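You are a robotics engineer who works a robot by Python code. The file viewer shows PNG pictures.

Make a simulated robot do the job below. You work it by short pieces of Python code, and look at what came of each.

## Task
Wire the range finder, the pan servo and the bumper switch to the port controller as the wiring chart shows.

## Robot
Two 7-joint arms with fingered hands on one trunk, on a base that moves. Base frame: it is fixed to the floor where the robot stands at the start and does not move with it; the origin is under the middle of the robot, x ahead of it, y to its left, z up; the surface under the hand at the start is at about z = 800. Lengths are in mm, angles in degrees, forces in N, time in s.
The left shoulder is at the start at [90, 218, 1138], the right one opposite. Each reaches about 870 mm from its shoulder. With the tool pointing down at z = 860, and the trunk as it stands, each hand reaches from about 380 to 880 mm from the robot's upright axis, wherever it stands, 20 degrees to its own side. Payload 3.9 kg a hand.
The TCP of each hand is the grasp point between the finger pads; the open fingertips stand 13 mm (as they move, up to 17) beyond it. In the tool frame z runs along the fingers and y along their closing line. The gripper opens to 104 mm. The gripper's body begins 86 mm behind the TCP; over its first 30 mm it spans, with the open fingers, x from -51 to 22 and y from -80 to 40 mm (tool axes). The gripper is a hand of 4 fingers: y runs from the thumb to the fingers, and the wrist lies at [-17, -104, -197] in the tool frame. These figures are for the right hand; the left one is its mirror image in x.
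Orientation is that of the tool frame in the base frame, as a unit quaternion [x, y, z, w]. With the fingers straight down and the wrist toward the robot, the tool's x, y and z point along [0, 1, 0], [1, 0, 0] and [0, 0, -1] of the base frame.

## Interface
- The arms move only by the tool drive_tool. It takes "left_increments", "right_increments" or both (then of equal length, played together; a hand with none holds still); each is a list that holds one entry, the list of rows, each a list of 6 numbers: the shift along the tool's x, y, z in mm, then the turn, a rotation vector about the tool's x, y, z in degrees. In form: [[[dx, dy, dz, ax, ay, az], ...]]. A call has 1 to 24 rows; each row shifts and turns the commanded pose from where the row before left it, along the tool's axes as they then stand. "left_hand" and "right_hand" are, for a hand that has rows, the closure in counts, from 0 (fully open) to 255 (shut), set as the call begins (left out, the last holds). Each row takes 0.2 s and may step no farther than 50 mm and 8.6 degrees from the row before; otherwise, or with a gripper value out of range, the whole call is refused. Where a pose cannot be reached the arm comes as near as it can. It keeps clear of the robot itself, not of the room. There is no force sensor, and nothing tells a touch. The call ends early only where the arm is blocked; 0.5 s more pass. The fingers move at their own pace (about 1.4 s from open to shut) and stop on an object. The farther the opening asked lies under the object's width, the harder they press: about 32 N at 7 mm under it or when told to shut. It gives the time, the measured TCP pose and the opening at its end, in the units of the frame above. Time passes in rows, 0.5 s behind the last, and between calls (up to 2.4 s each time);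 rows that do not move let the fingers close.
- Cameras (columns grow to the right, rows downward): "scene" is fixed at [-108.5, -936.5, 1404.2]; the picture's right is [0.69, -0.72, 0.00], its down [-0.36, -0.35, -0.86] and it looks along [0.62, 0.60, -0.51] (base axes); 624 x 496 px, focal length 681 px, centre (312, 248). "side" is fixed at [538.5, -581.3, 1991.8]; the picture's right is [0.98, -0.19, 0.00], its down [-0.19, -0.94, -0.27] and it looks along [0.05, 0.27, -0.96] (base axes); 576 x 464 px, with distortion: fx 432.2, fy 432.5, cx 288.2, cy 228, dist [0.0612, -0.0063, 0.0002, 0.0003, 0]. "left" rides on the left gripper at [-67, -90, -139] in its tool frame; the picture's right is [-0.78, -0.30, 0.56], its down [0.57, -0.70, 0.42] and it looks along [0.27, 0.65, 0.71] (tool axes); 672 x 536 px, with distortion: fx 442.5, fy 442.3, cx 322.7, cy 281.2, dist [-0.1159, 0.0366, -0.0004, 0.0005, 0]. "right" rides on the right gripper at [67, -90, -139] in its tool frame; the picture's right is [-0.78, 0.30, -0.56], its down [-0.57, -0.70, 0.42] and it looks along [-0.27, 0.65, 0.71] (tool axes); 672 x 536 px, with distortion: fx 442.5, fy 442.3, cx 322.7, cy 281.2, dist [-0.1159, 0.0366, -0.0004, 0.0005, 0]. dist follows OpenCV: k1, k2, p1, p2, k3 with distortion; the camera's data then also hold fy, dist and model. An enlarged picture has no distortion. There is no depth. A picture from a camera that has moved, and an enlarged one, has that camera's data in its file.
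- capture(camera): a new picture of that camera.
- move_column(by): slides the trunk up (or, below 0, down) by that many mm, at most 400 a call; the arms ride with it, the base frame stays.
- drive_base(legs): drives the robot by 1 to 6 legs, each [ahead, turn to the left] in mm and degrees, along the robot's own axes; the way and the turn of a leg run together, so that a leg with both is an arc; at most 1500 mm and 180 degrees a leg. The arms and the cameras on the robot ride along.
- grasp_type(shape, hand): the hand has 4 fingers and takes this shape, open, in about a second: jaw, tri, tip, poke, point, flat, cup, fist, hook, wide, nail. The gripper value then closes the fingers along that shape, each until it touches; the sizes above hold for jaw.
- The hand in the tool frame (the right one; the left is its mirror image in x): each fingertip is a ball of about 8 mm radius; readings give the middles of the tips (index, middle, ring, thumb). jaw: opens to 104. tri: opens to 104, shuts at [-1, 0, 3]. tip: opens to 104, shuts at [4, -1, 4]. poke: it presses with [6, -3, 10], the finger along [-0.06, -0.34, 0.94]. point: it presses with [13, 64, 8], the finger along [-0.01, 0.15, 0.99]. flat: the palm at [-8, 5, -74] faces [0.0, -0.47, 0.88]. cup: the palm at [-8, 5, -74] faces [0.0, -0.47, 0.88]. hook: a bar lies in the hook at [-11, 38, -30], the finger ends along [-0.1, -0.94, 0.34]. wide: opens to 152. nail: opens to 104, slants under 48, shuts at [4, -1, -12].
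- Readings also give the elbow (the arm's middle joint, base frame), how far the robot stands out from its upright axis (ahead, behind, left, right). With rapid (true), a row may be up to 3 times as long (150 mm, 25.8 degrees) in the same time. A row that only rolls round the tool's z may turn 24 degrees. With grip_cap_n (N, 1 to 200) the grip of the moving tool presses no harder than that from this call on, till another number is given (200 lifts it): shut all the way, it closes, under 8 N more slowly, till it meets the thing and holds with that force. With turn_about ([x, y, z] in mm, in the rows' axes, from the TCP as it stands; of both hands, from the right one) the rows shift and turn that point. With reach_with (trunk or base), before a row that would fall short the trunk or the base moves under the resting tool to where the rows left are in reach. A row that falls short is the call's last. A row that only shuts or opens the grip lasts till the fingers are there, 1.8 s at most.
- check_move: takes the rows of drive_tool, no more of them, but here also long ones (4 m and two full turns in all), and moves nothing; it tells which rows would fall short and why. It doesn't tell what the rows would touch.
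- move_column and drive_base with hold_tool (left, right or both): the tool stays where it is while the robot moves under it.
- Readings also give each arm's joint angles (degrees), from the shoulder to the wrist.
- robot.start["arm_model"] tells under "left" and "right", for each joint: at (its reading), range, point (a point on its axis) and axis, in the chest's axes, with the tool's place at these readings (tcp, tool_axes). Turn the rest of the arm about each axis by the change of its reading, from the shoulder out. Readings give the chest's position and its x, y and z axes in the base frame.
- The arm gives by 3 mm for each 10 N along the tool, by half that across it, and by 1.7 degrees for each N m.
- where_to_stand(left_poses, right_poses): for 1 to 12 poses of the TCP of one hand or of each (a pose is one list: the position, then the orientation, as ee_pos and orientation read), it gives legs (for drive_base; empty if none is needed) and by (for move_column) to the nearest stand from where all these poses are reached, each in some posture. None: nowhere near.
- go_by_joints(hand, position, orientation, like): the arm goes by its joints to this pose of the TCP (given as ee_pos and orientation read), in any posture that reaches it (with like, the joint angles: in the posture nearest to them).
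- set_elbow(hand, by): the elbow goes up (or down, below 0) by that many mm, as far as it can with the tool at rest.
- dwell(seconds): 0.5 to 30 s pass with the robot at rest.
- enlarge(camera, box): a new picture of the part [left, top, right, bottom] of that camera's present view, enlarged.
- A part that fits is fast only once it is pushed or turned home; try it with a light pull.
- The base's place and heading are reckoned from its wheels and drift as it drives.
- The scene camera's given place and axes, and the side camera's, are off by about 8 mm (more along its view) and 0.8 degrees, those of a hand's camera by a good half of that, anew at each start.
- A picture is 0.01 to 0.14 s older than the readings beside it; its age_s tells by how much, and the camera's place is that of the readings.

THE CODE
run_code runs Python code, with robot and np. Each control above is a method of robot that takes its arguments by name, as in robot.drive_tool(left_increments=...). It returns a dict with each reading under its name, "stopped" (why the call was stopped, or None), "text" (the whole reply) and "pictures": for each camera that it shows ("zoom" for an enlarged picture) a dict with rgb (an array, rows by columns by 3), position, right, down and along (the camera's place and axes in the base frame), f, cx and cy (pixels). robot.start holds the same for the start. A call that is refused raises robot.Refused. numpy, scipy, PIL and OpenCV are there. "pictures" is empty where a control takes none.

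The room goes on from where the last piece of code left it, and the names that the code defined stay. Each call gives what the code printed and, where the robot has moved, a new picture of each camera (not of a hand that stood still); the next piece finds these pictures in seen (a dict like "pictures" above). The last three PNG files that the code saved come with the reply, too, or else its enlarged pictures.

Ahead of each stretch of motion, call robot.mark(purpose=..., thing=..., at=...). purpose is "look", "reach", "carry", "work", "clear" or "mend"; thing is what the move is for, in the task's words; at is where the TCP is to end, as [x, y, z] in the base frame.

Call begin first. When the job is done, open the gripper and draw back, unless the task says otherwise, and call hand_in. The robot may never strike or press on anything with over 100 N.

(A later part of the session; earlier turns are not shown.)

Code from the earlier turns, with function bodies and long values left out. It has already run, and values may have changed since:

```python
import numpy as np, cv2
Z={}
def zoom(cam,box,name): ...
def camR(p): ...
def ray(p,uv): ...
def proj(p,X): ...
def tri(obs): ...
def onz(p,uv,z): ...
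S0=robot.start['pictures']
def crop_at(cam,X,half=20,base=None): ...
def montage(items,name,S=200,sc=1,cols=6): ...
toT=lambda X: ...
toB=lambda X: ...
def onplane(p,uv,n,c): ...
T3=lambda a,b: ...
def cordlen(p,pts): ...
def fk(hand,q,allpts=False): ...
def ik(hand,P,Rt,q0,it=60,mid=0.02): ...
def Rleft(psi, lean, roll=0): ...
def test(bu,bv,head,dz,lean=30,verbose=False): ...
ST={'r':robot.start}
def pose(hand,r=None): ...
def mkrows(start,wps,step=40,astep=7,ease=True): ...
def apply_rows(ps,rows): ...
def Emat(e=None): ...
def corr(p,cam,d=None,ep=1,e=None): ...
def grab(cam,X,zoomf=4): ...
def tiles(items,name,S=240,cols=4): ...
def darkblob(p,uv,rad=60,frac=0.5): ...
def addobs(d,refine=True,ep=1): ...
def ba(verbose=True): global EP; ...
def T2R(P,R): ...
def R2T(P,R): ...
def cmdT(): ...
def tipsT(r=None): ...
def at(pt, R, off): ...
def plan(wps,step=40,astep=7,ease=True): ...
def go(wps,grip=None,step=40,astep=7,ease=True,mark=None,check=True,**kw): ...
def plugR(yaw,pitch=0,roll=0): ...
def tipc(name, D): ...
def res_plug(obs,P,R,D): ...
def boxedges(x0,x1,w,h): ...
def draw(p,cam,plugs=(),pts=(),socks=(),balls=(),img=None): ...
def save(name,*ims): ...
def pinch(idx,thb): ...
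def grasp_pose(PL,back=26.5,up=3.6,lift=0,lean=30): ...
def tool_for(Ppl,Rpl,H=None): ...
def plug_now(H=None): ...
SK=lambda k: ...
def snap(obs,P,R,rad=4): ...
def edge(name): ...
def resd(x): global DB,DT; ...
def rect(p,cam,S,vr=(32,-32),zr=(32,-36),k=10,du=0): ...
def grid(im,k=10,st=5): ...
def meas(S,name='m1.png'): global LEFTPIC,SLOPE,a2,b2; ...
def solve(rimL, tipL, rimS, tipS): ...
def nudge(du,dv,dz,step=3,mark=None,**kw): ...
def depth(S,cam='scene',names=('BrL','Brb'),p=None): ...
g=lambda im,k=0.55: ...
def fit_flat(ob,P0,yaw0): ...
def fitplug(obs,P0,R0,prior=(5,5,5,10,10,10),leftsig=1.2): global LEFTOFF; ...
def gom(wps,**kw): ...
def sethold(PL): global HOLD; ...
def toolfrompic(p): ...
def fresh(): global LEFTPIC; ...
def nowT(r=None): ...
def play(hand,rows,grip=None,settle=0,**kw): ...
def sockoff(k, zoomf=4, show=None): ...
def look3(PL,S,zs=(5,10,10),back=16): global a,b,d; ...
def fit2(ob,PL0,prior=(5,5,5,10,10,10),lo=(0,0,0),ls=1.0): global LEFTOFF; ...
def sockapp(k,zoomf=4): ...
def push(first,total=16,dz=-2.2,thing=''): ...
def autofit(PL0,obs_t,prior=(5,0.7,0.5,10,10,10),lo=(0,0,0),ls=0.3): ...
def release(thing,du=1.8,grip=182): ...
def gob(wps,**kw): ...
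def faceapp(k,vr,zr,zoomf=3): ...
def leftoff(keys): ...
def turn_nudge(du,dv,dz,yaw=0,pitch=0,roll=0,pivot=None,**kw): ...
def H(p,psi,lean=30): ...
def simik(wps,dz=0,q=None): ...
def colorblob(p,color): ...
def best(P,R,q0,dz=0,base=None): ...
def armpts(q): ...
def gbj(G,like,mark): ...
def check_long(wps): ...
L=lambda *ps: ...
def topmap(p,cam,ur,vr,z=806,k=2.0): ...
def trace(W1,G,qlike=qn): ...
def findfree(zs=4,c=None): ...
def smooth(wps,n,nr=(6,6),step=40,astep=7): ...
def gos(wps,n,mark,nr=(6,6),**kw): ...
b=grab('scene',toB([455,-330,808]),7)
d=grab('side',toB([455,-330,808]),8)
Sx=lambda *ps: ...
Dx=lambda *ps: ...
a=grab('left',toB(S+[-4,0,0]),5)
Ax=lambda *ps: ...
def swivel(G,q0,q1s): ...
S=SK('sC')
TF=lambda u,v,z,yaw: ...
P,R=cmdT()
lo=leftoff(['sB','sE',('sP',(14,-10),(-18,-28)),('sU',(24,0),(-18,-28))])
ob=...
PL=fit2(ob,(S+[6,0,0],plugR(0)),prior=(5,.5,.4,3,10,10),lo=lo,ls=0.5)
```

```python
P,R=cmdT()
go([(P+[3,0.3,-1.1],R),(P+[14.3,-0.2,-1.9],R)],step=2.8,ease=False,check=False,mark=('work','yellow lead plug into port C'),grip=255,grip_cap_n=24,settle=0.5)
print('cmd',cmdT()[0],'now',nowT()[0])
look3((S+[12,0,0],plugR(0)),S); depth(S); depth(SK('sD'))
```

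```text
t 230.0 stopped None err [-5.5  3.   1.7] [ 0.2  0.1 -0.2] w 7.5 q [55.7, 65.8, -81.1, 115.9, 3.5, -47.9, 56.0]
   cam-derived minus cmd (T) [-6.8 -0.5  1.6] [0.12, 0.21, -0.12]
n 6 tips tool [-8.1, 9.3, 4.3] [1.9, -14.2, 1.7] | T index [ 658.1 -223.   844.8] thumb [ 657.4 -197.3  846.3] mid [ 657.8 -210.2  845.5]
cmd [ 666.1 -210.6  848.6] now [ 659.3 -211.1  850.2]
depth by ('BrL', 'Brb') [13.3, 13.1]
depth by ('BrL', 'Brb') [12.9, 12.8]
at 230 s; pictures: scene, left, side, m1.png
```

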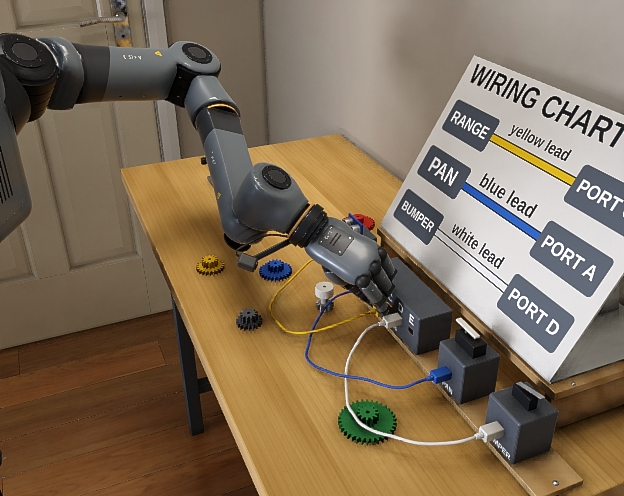

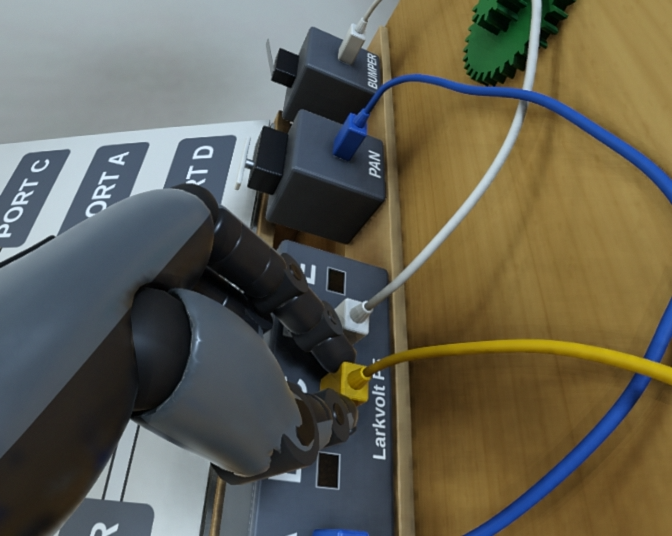

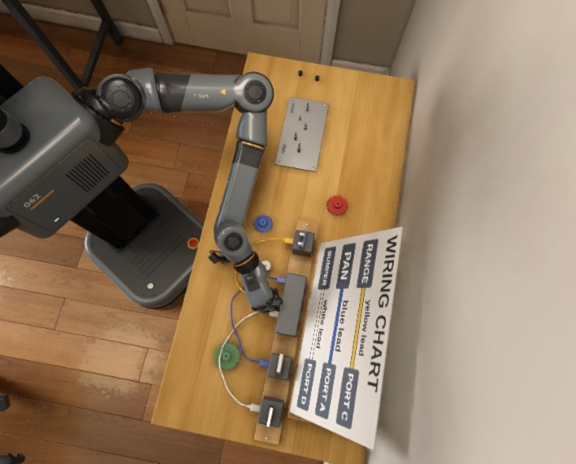

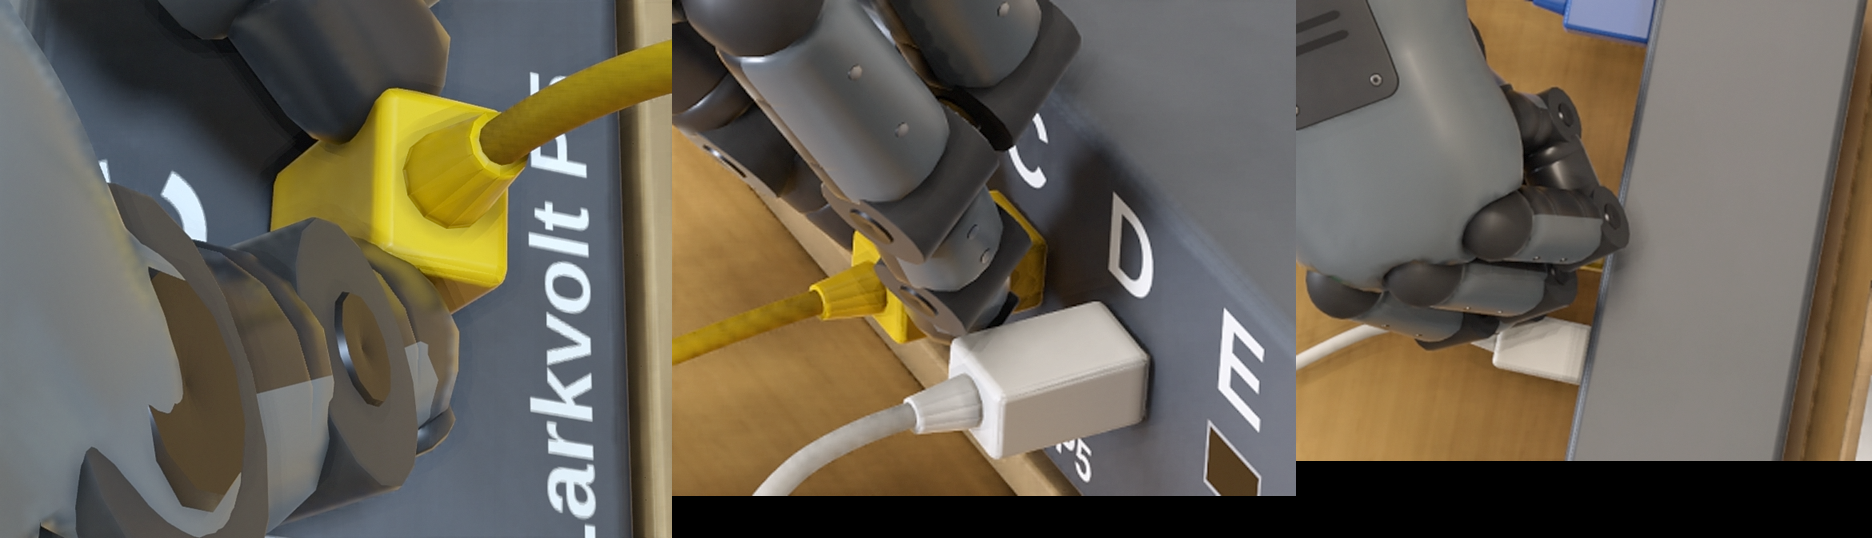

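```python
r=nudge(-7.9,0,0.8,step=3,mark=('work','yellow lead plug in port C, light pull'),settle=0.5)
print('cmd',cmdT()[0],'now',nowT()[0])
im=g(grab('scene',toB(S+[-8,-8,0]),12)['rgb'],0.6); a=grab('left',toB(S+[-4,0,0]),4); depth(S); save('m1.png',im,g(a['rgb'],0.7))
```

```text
t 231.2 stopped None err [ 1.6  1.6 -0.7] [ 0.1 -0.2  0.3] w 7.3 q [55.4, 65.6, -81.1, 116.4, 3.0, -49.0, 56.2]
   cam-derived minus cmd (T) [ 0.2 -0.   1.7] [0.19, -0.02, 0.29]
n 3 tips tool [-8.1, 9.3, 4.3] [2.4, -13.0, 2.2] | T index [ 657.3 -222.5  845.7] thumb [ 657.4 -197.8  847.3] mid [ 657.3 -210.1  846.5]
plug by reading [13.9 -1.3  0.2]
cmd [ 658.2 -210.6  849.4] now [ 658.3 -210.6  851.1]
depth by ('BrL', 'Brb') [13.1, 12.8]
at 232 s; pictures: scene, side, m1.png
```

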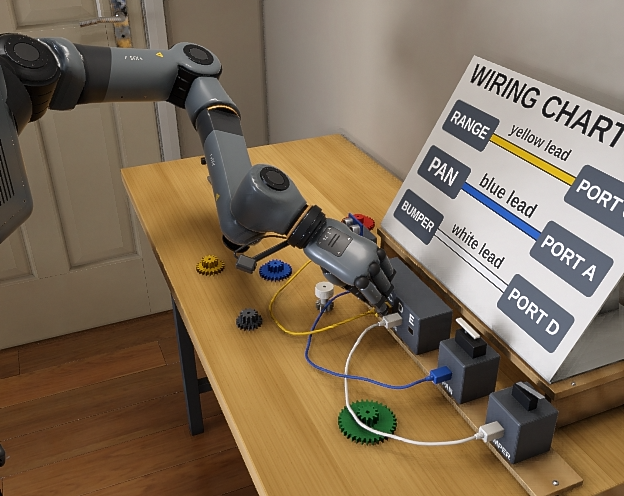

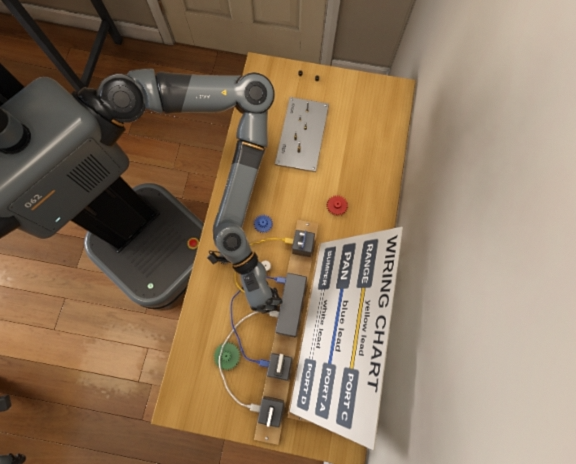

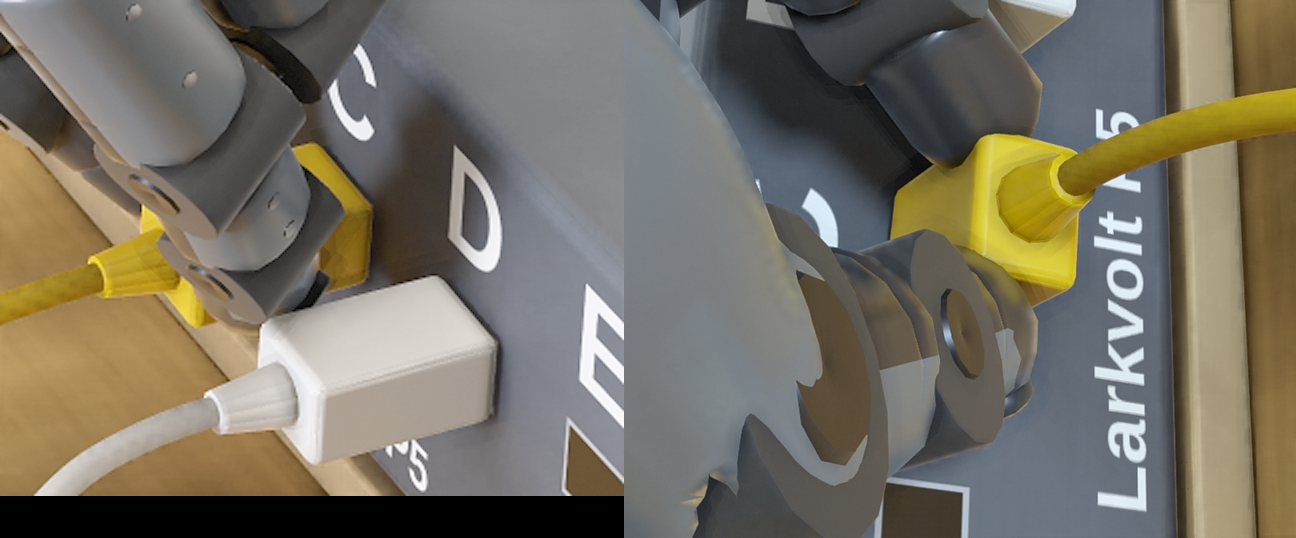

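```python
P,R=cmdT()
go([(P+[1.1,0.3,0],R),(P+[0.5,0.8,1.5],R),(P+[-3,1.5,8],R),(P+[-11,3,26],R)],grip=216,step=9,ease=False,check=False,mark=('clear','yellow lead plug in port C'))
WPf=[(P+[-28,8,80],R),(P+[-48,15,185],R)]
gos(WPf,8,('clear','yellow lead plug in port C'),nr=(1.5,3),grip=0)
fresh()
for k in('sR','sA','sC','sD','sP','sU'): print(k,end=' '); depth(SK(k))
ims=[g(grab('scene',toB(SK(k)+[-8,0,3]),12)['rgb'],0.7) for k in('sR','sA','sC','sD','sP','sU')]
save('m1.png',*ims[:3]); save('m2.png',*ims[3:])
```

```text
t 233.0 stopped None err [-0.5  2.3  0.8] [ 0.1 -0.1  0.1] w 15.9 q [57.0, 68.3, -79.9, 121.6, 6.3, -51.8, 54.7]
   cam-derived minus cmd (T) [-2.7  0.1  1.4] [0.22, 0.05, 0.06]
n 4 tips tool [-7.9, 14.2, 3.7] [2.0, -17.3, 2.7] | T index [ 644.7 -223.8  873.2] thumb [ 642.3 -190.9  871.4] mid [ 643.5 -207.3  872.3]
max step 28.2 0.0
t 234.9 stopped None err [ 0.6  0.3 -0.8] [ 0.  -0.1 -0.1] w 97.0 q [73.6, 79.5, -70.9, 137.3, 34.6, -61.6, 46.1]
   cam-derived minus cmd (T) [-0.  -2.2 -0.3] [0.1, -0.05, -0.03]
sR depth by ('BrL', 'Brb') [10.9, 13.1]
sA depth by ('BrL', 'Brb') [13.3, 12.9]
sC depth by ('BrL', 'Brb') [12.8, 13.0]
sD depth by ('BrL', 'Brb') [12.9, 12.8]
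sP depth by ('BrL', 'Brb') [13.1, 12.9]
sU depth by ('BrL', 'Brb') [13.2, 13.0]
at 238 s; pictures: scene, left, side, m1.png, m2.png
```

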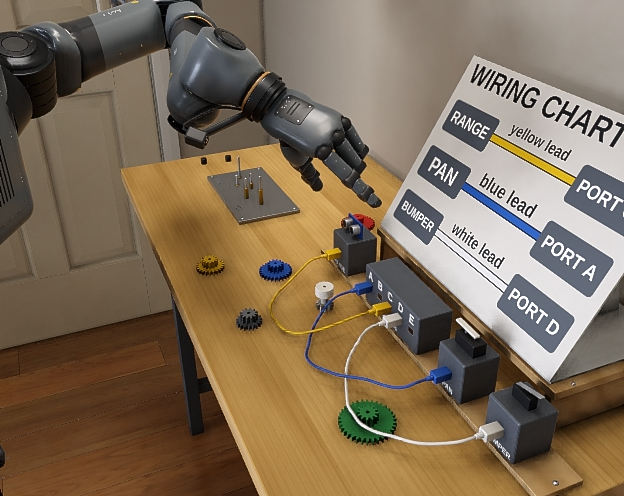

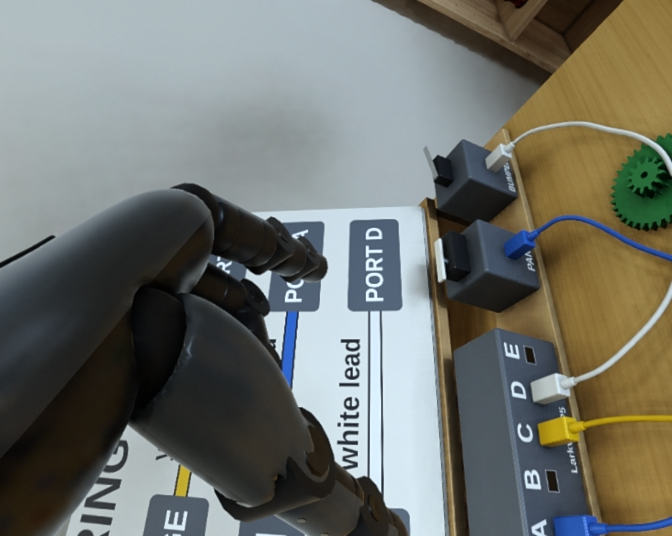

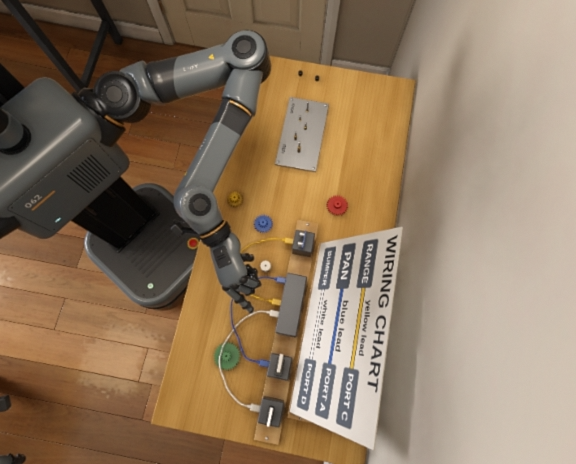

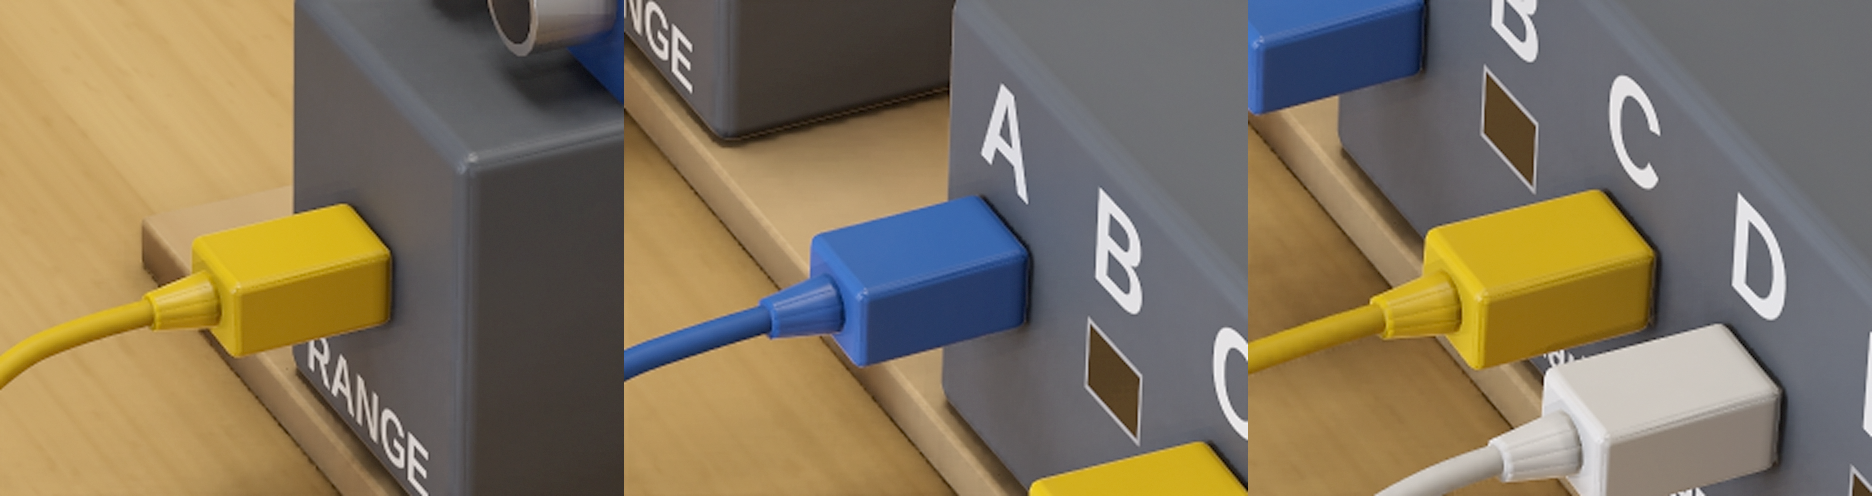

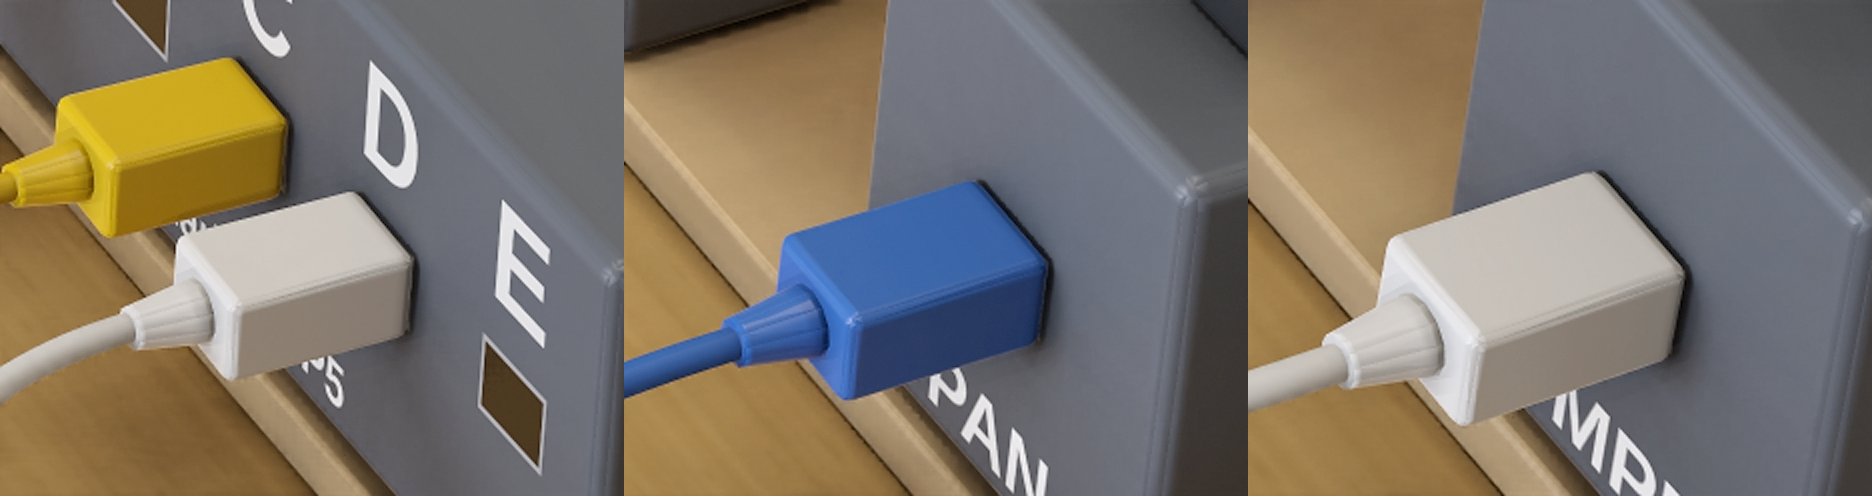

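```python
sc=robot.capture(camera='scene')['pictures']['scene']; sd=robot.capture(camera='side')['pictures']['side']
save('m1.png',topmap(S0['scene'],'scene',(400,800),(-460,130),k=1.5),topmap(sc,'scene',(400,800),(-460,130),k=1.5))
ch=grab('side',toB([825,-250,980]),2); save('m2.png',np.ascontiguousarray(np.rot90(ch['rgb'],1)),g(grab('side',toB(SK('sR')+[-10,0,0]),12)['rgb'],0.8))
save('m3.png',S0['side']['rgb'],sd['rgb'])
print([k for k in Z.keys()], ST['r'].get('right_ee_pos'))
```

```text
['s_ctrl', 's_pb', 's_white', 't_chart', 't_leads', 's_leads', 't_white', 't_ctrl', 't_pb', 's6_ports', 's12_w2', 's12_ports', 'l_leads', 'r_range', 'r_ctrl', 't_base', 's_left', 'l_w2', 'l_w1', 'l_w2b'] [-54.3, -724.3, 960.4]
at 242 s; pictures: m1.png, m2.png, m3.png
```

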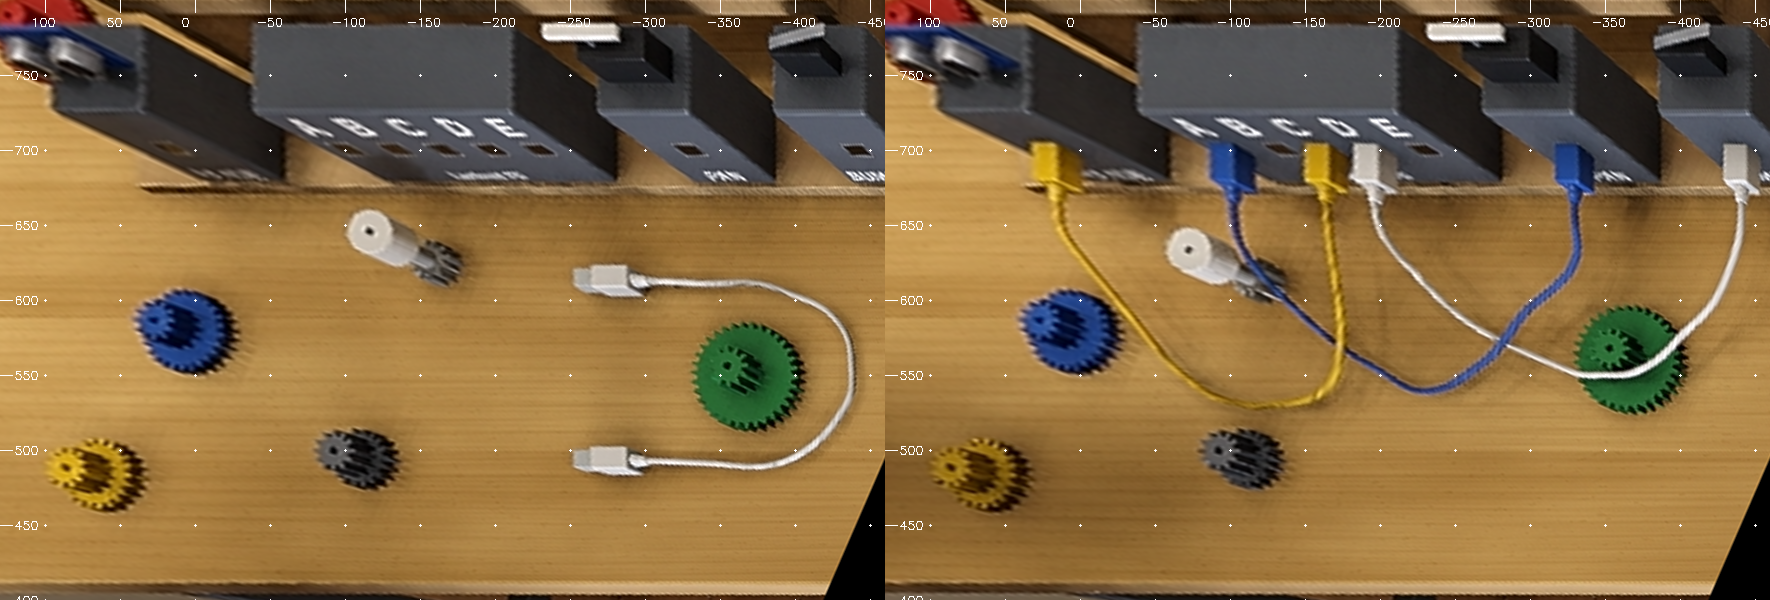

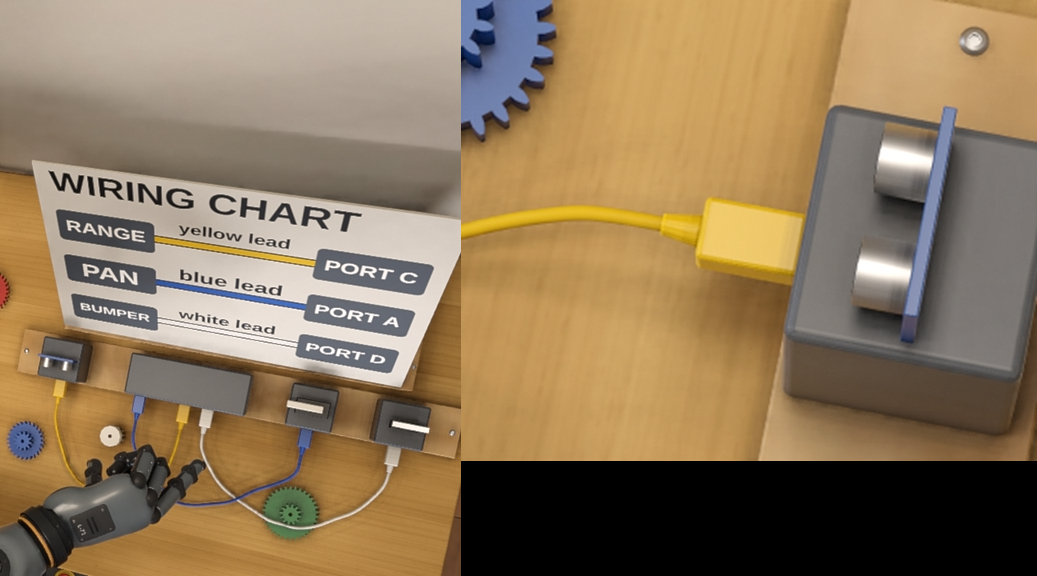

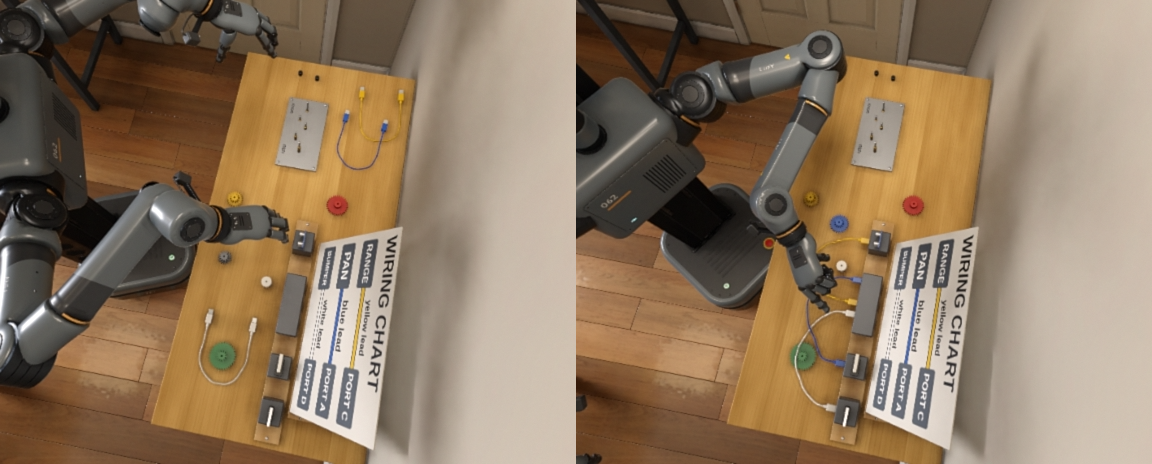

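Request:
hand_in()

```text
Handed in.
```

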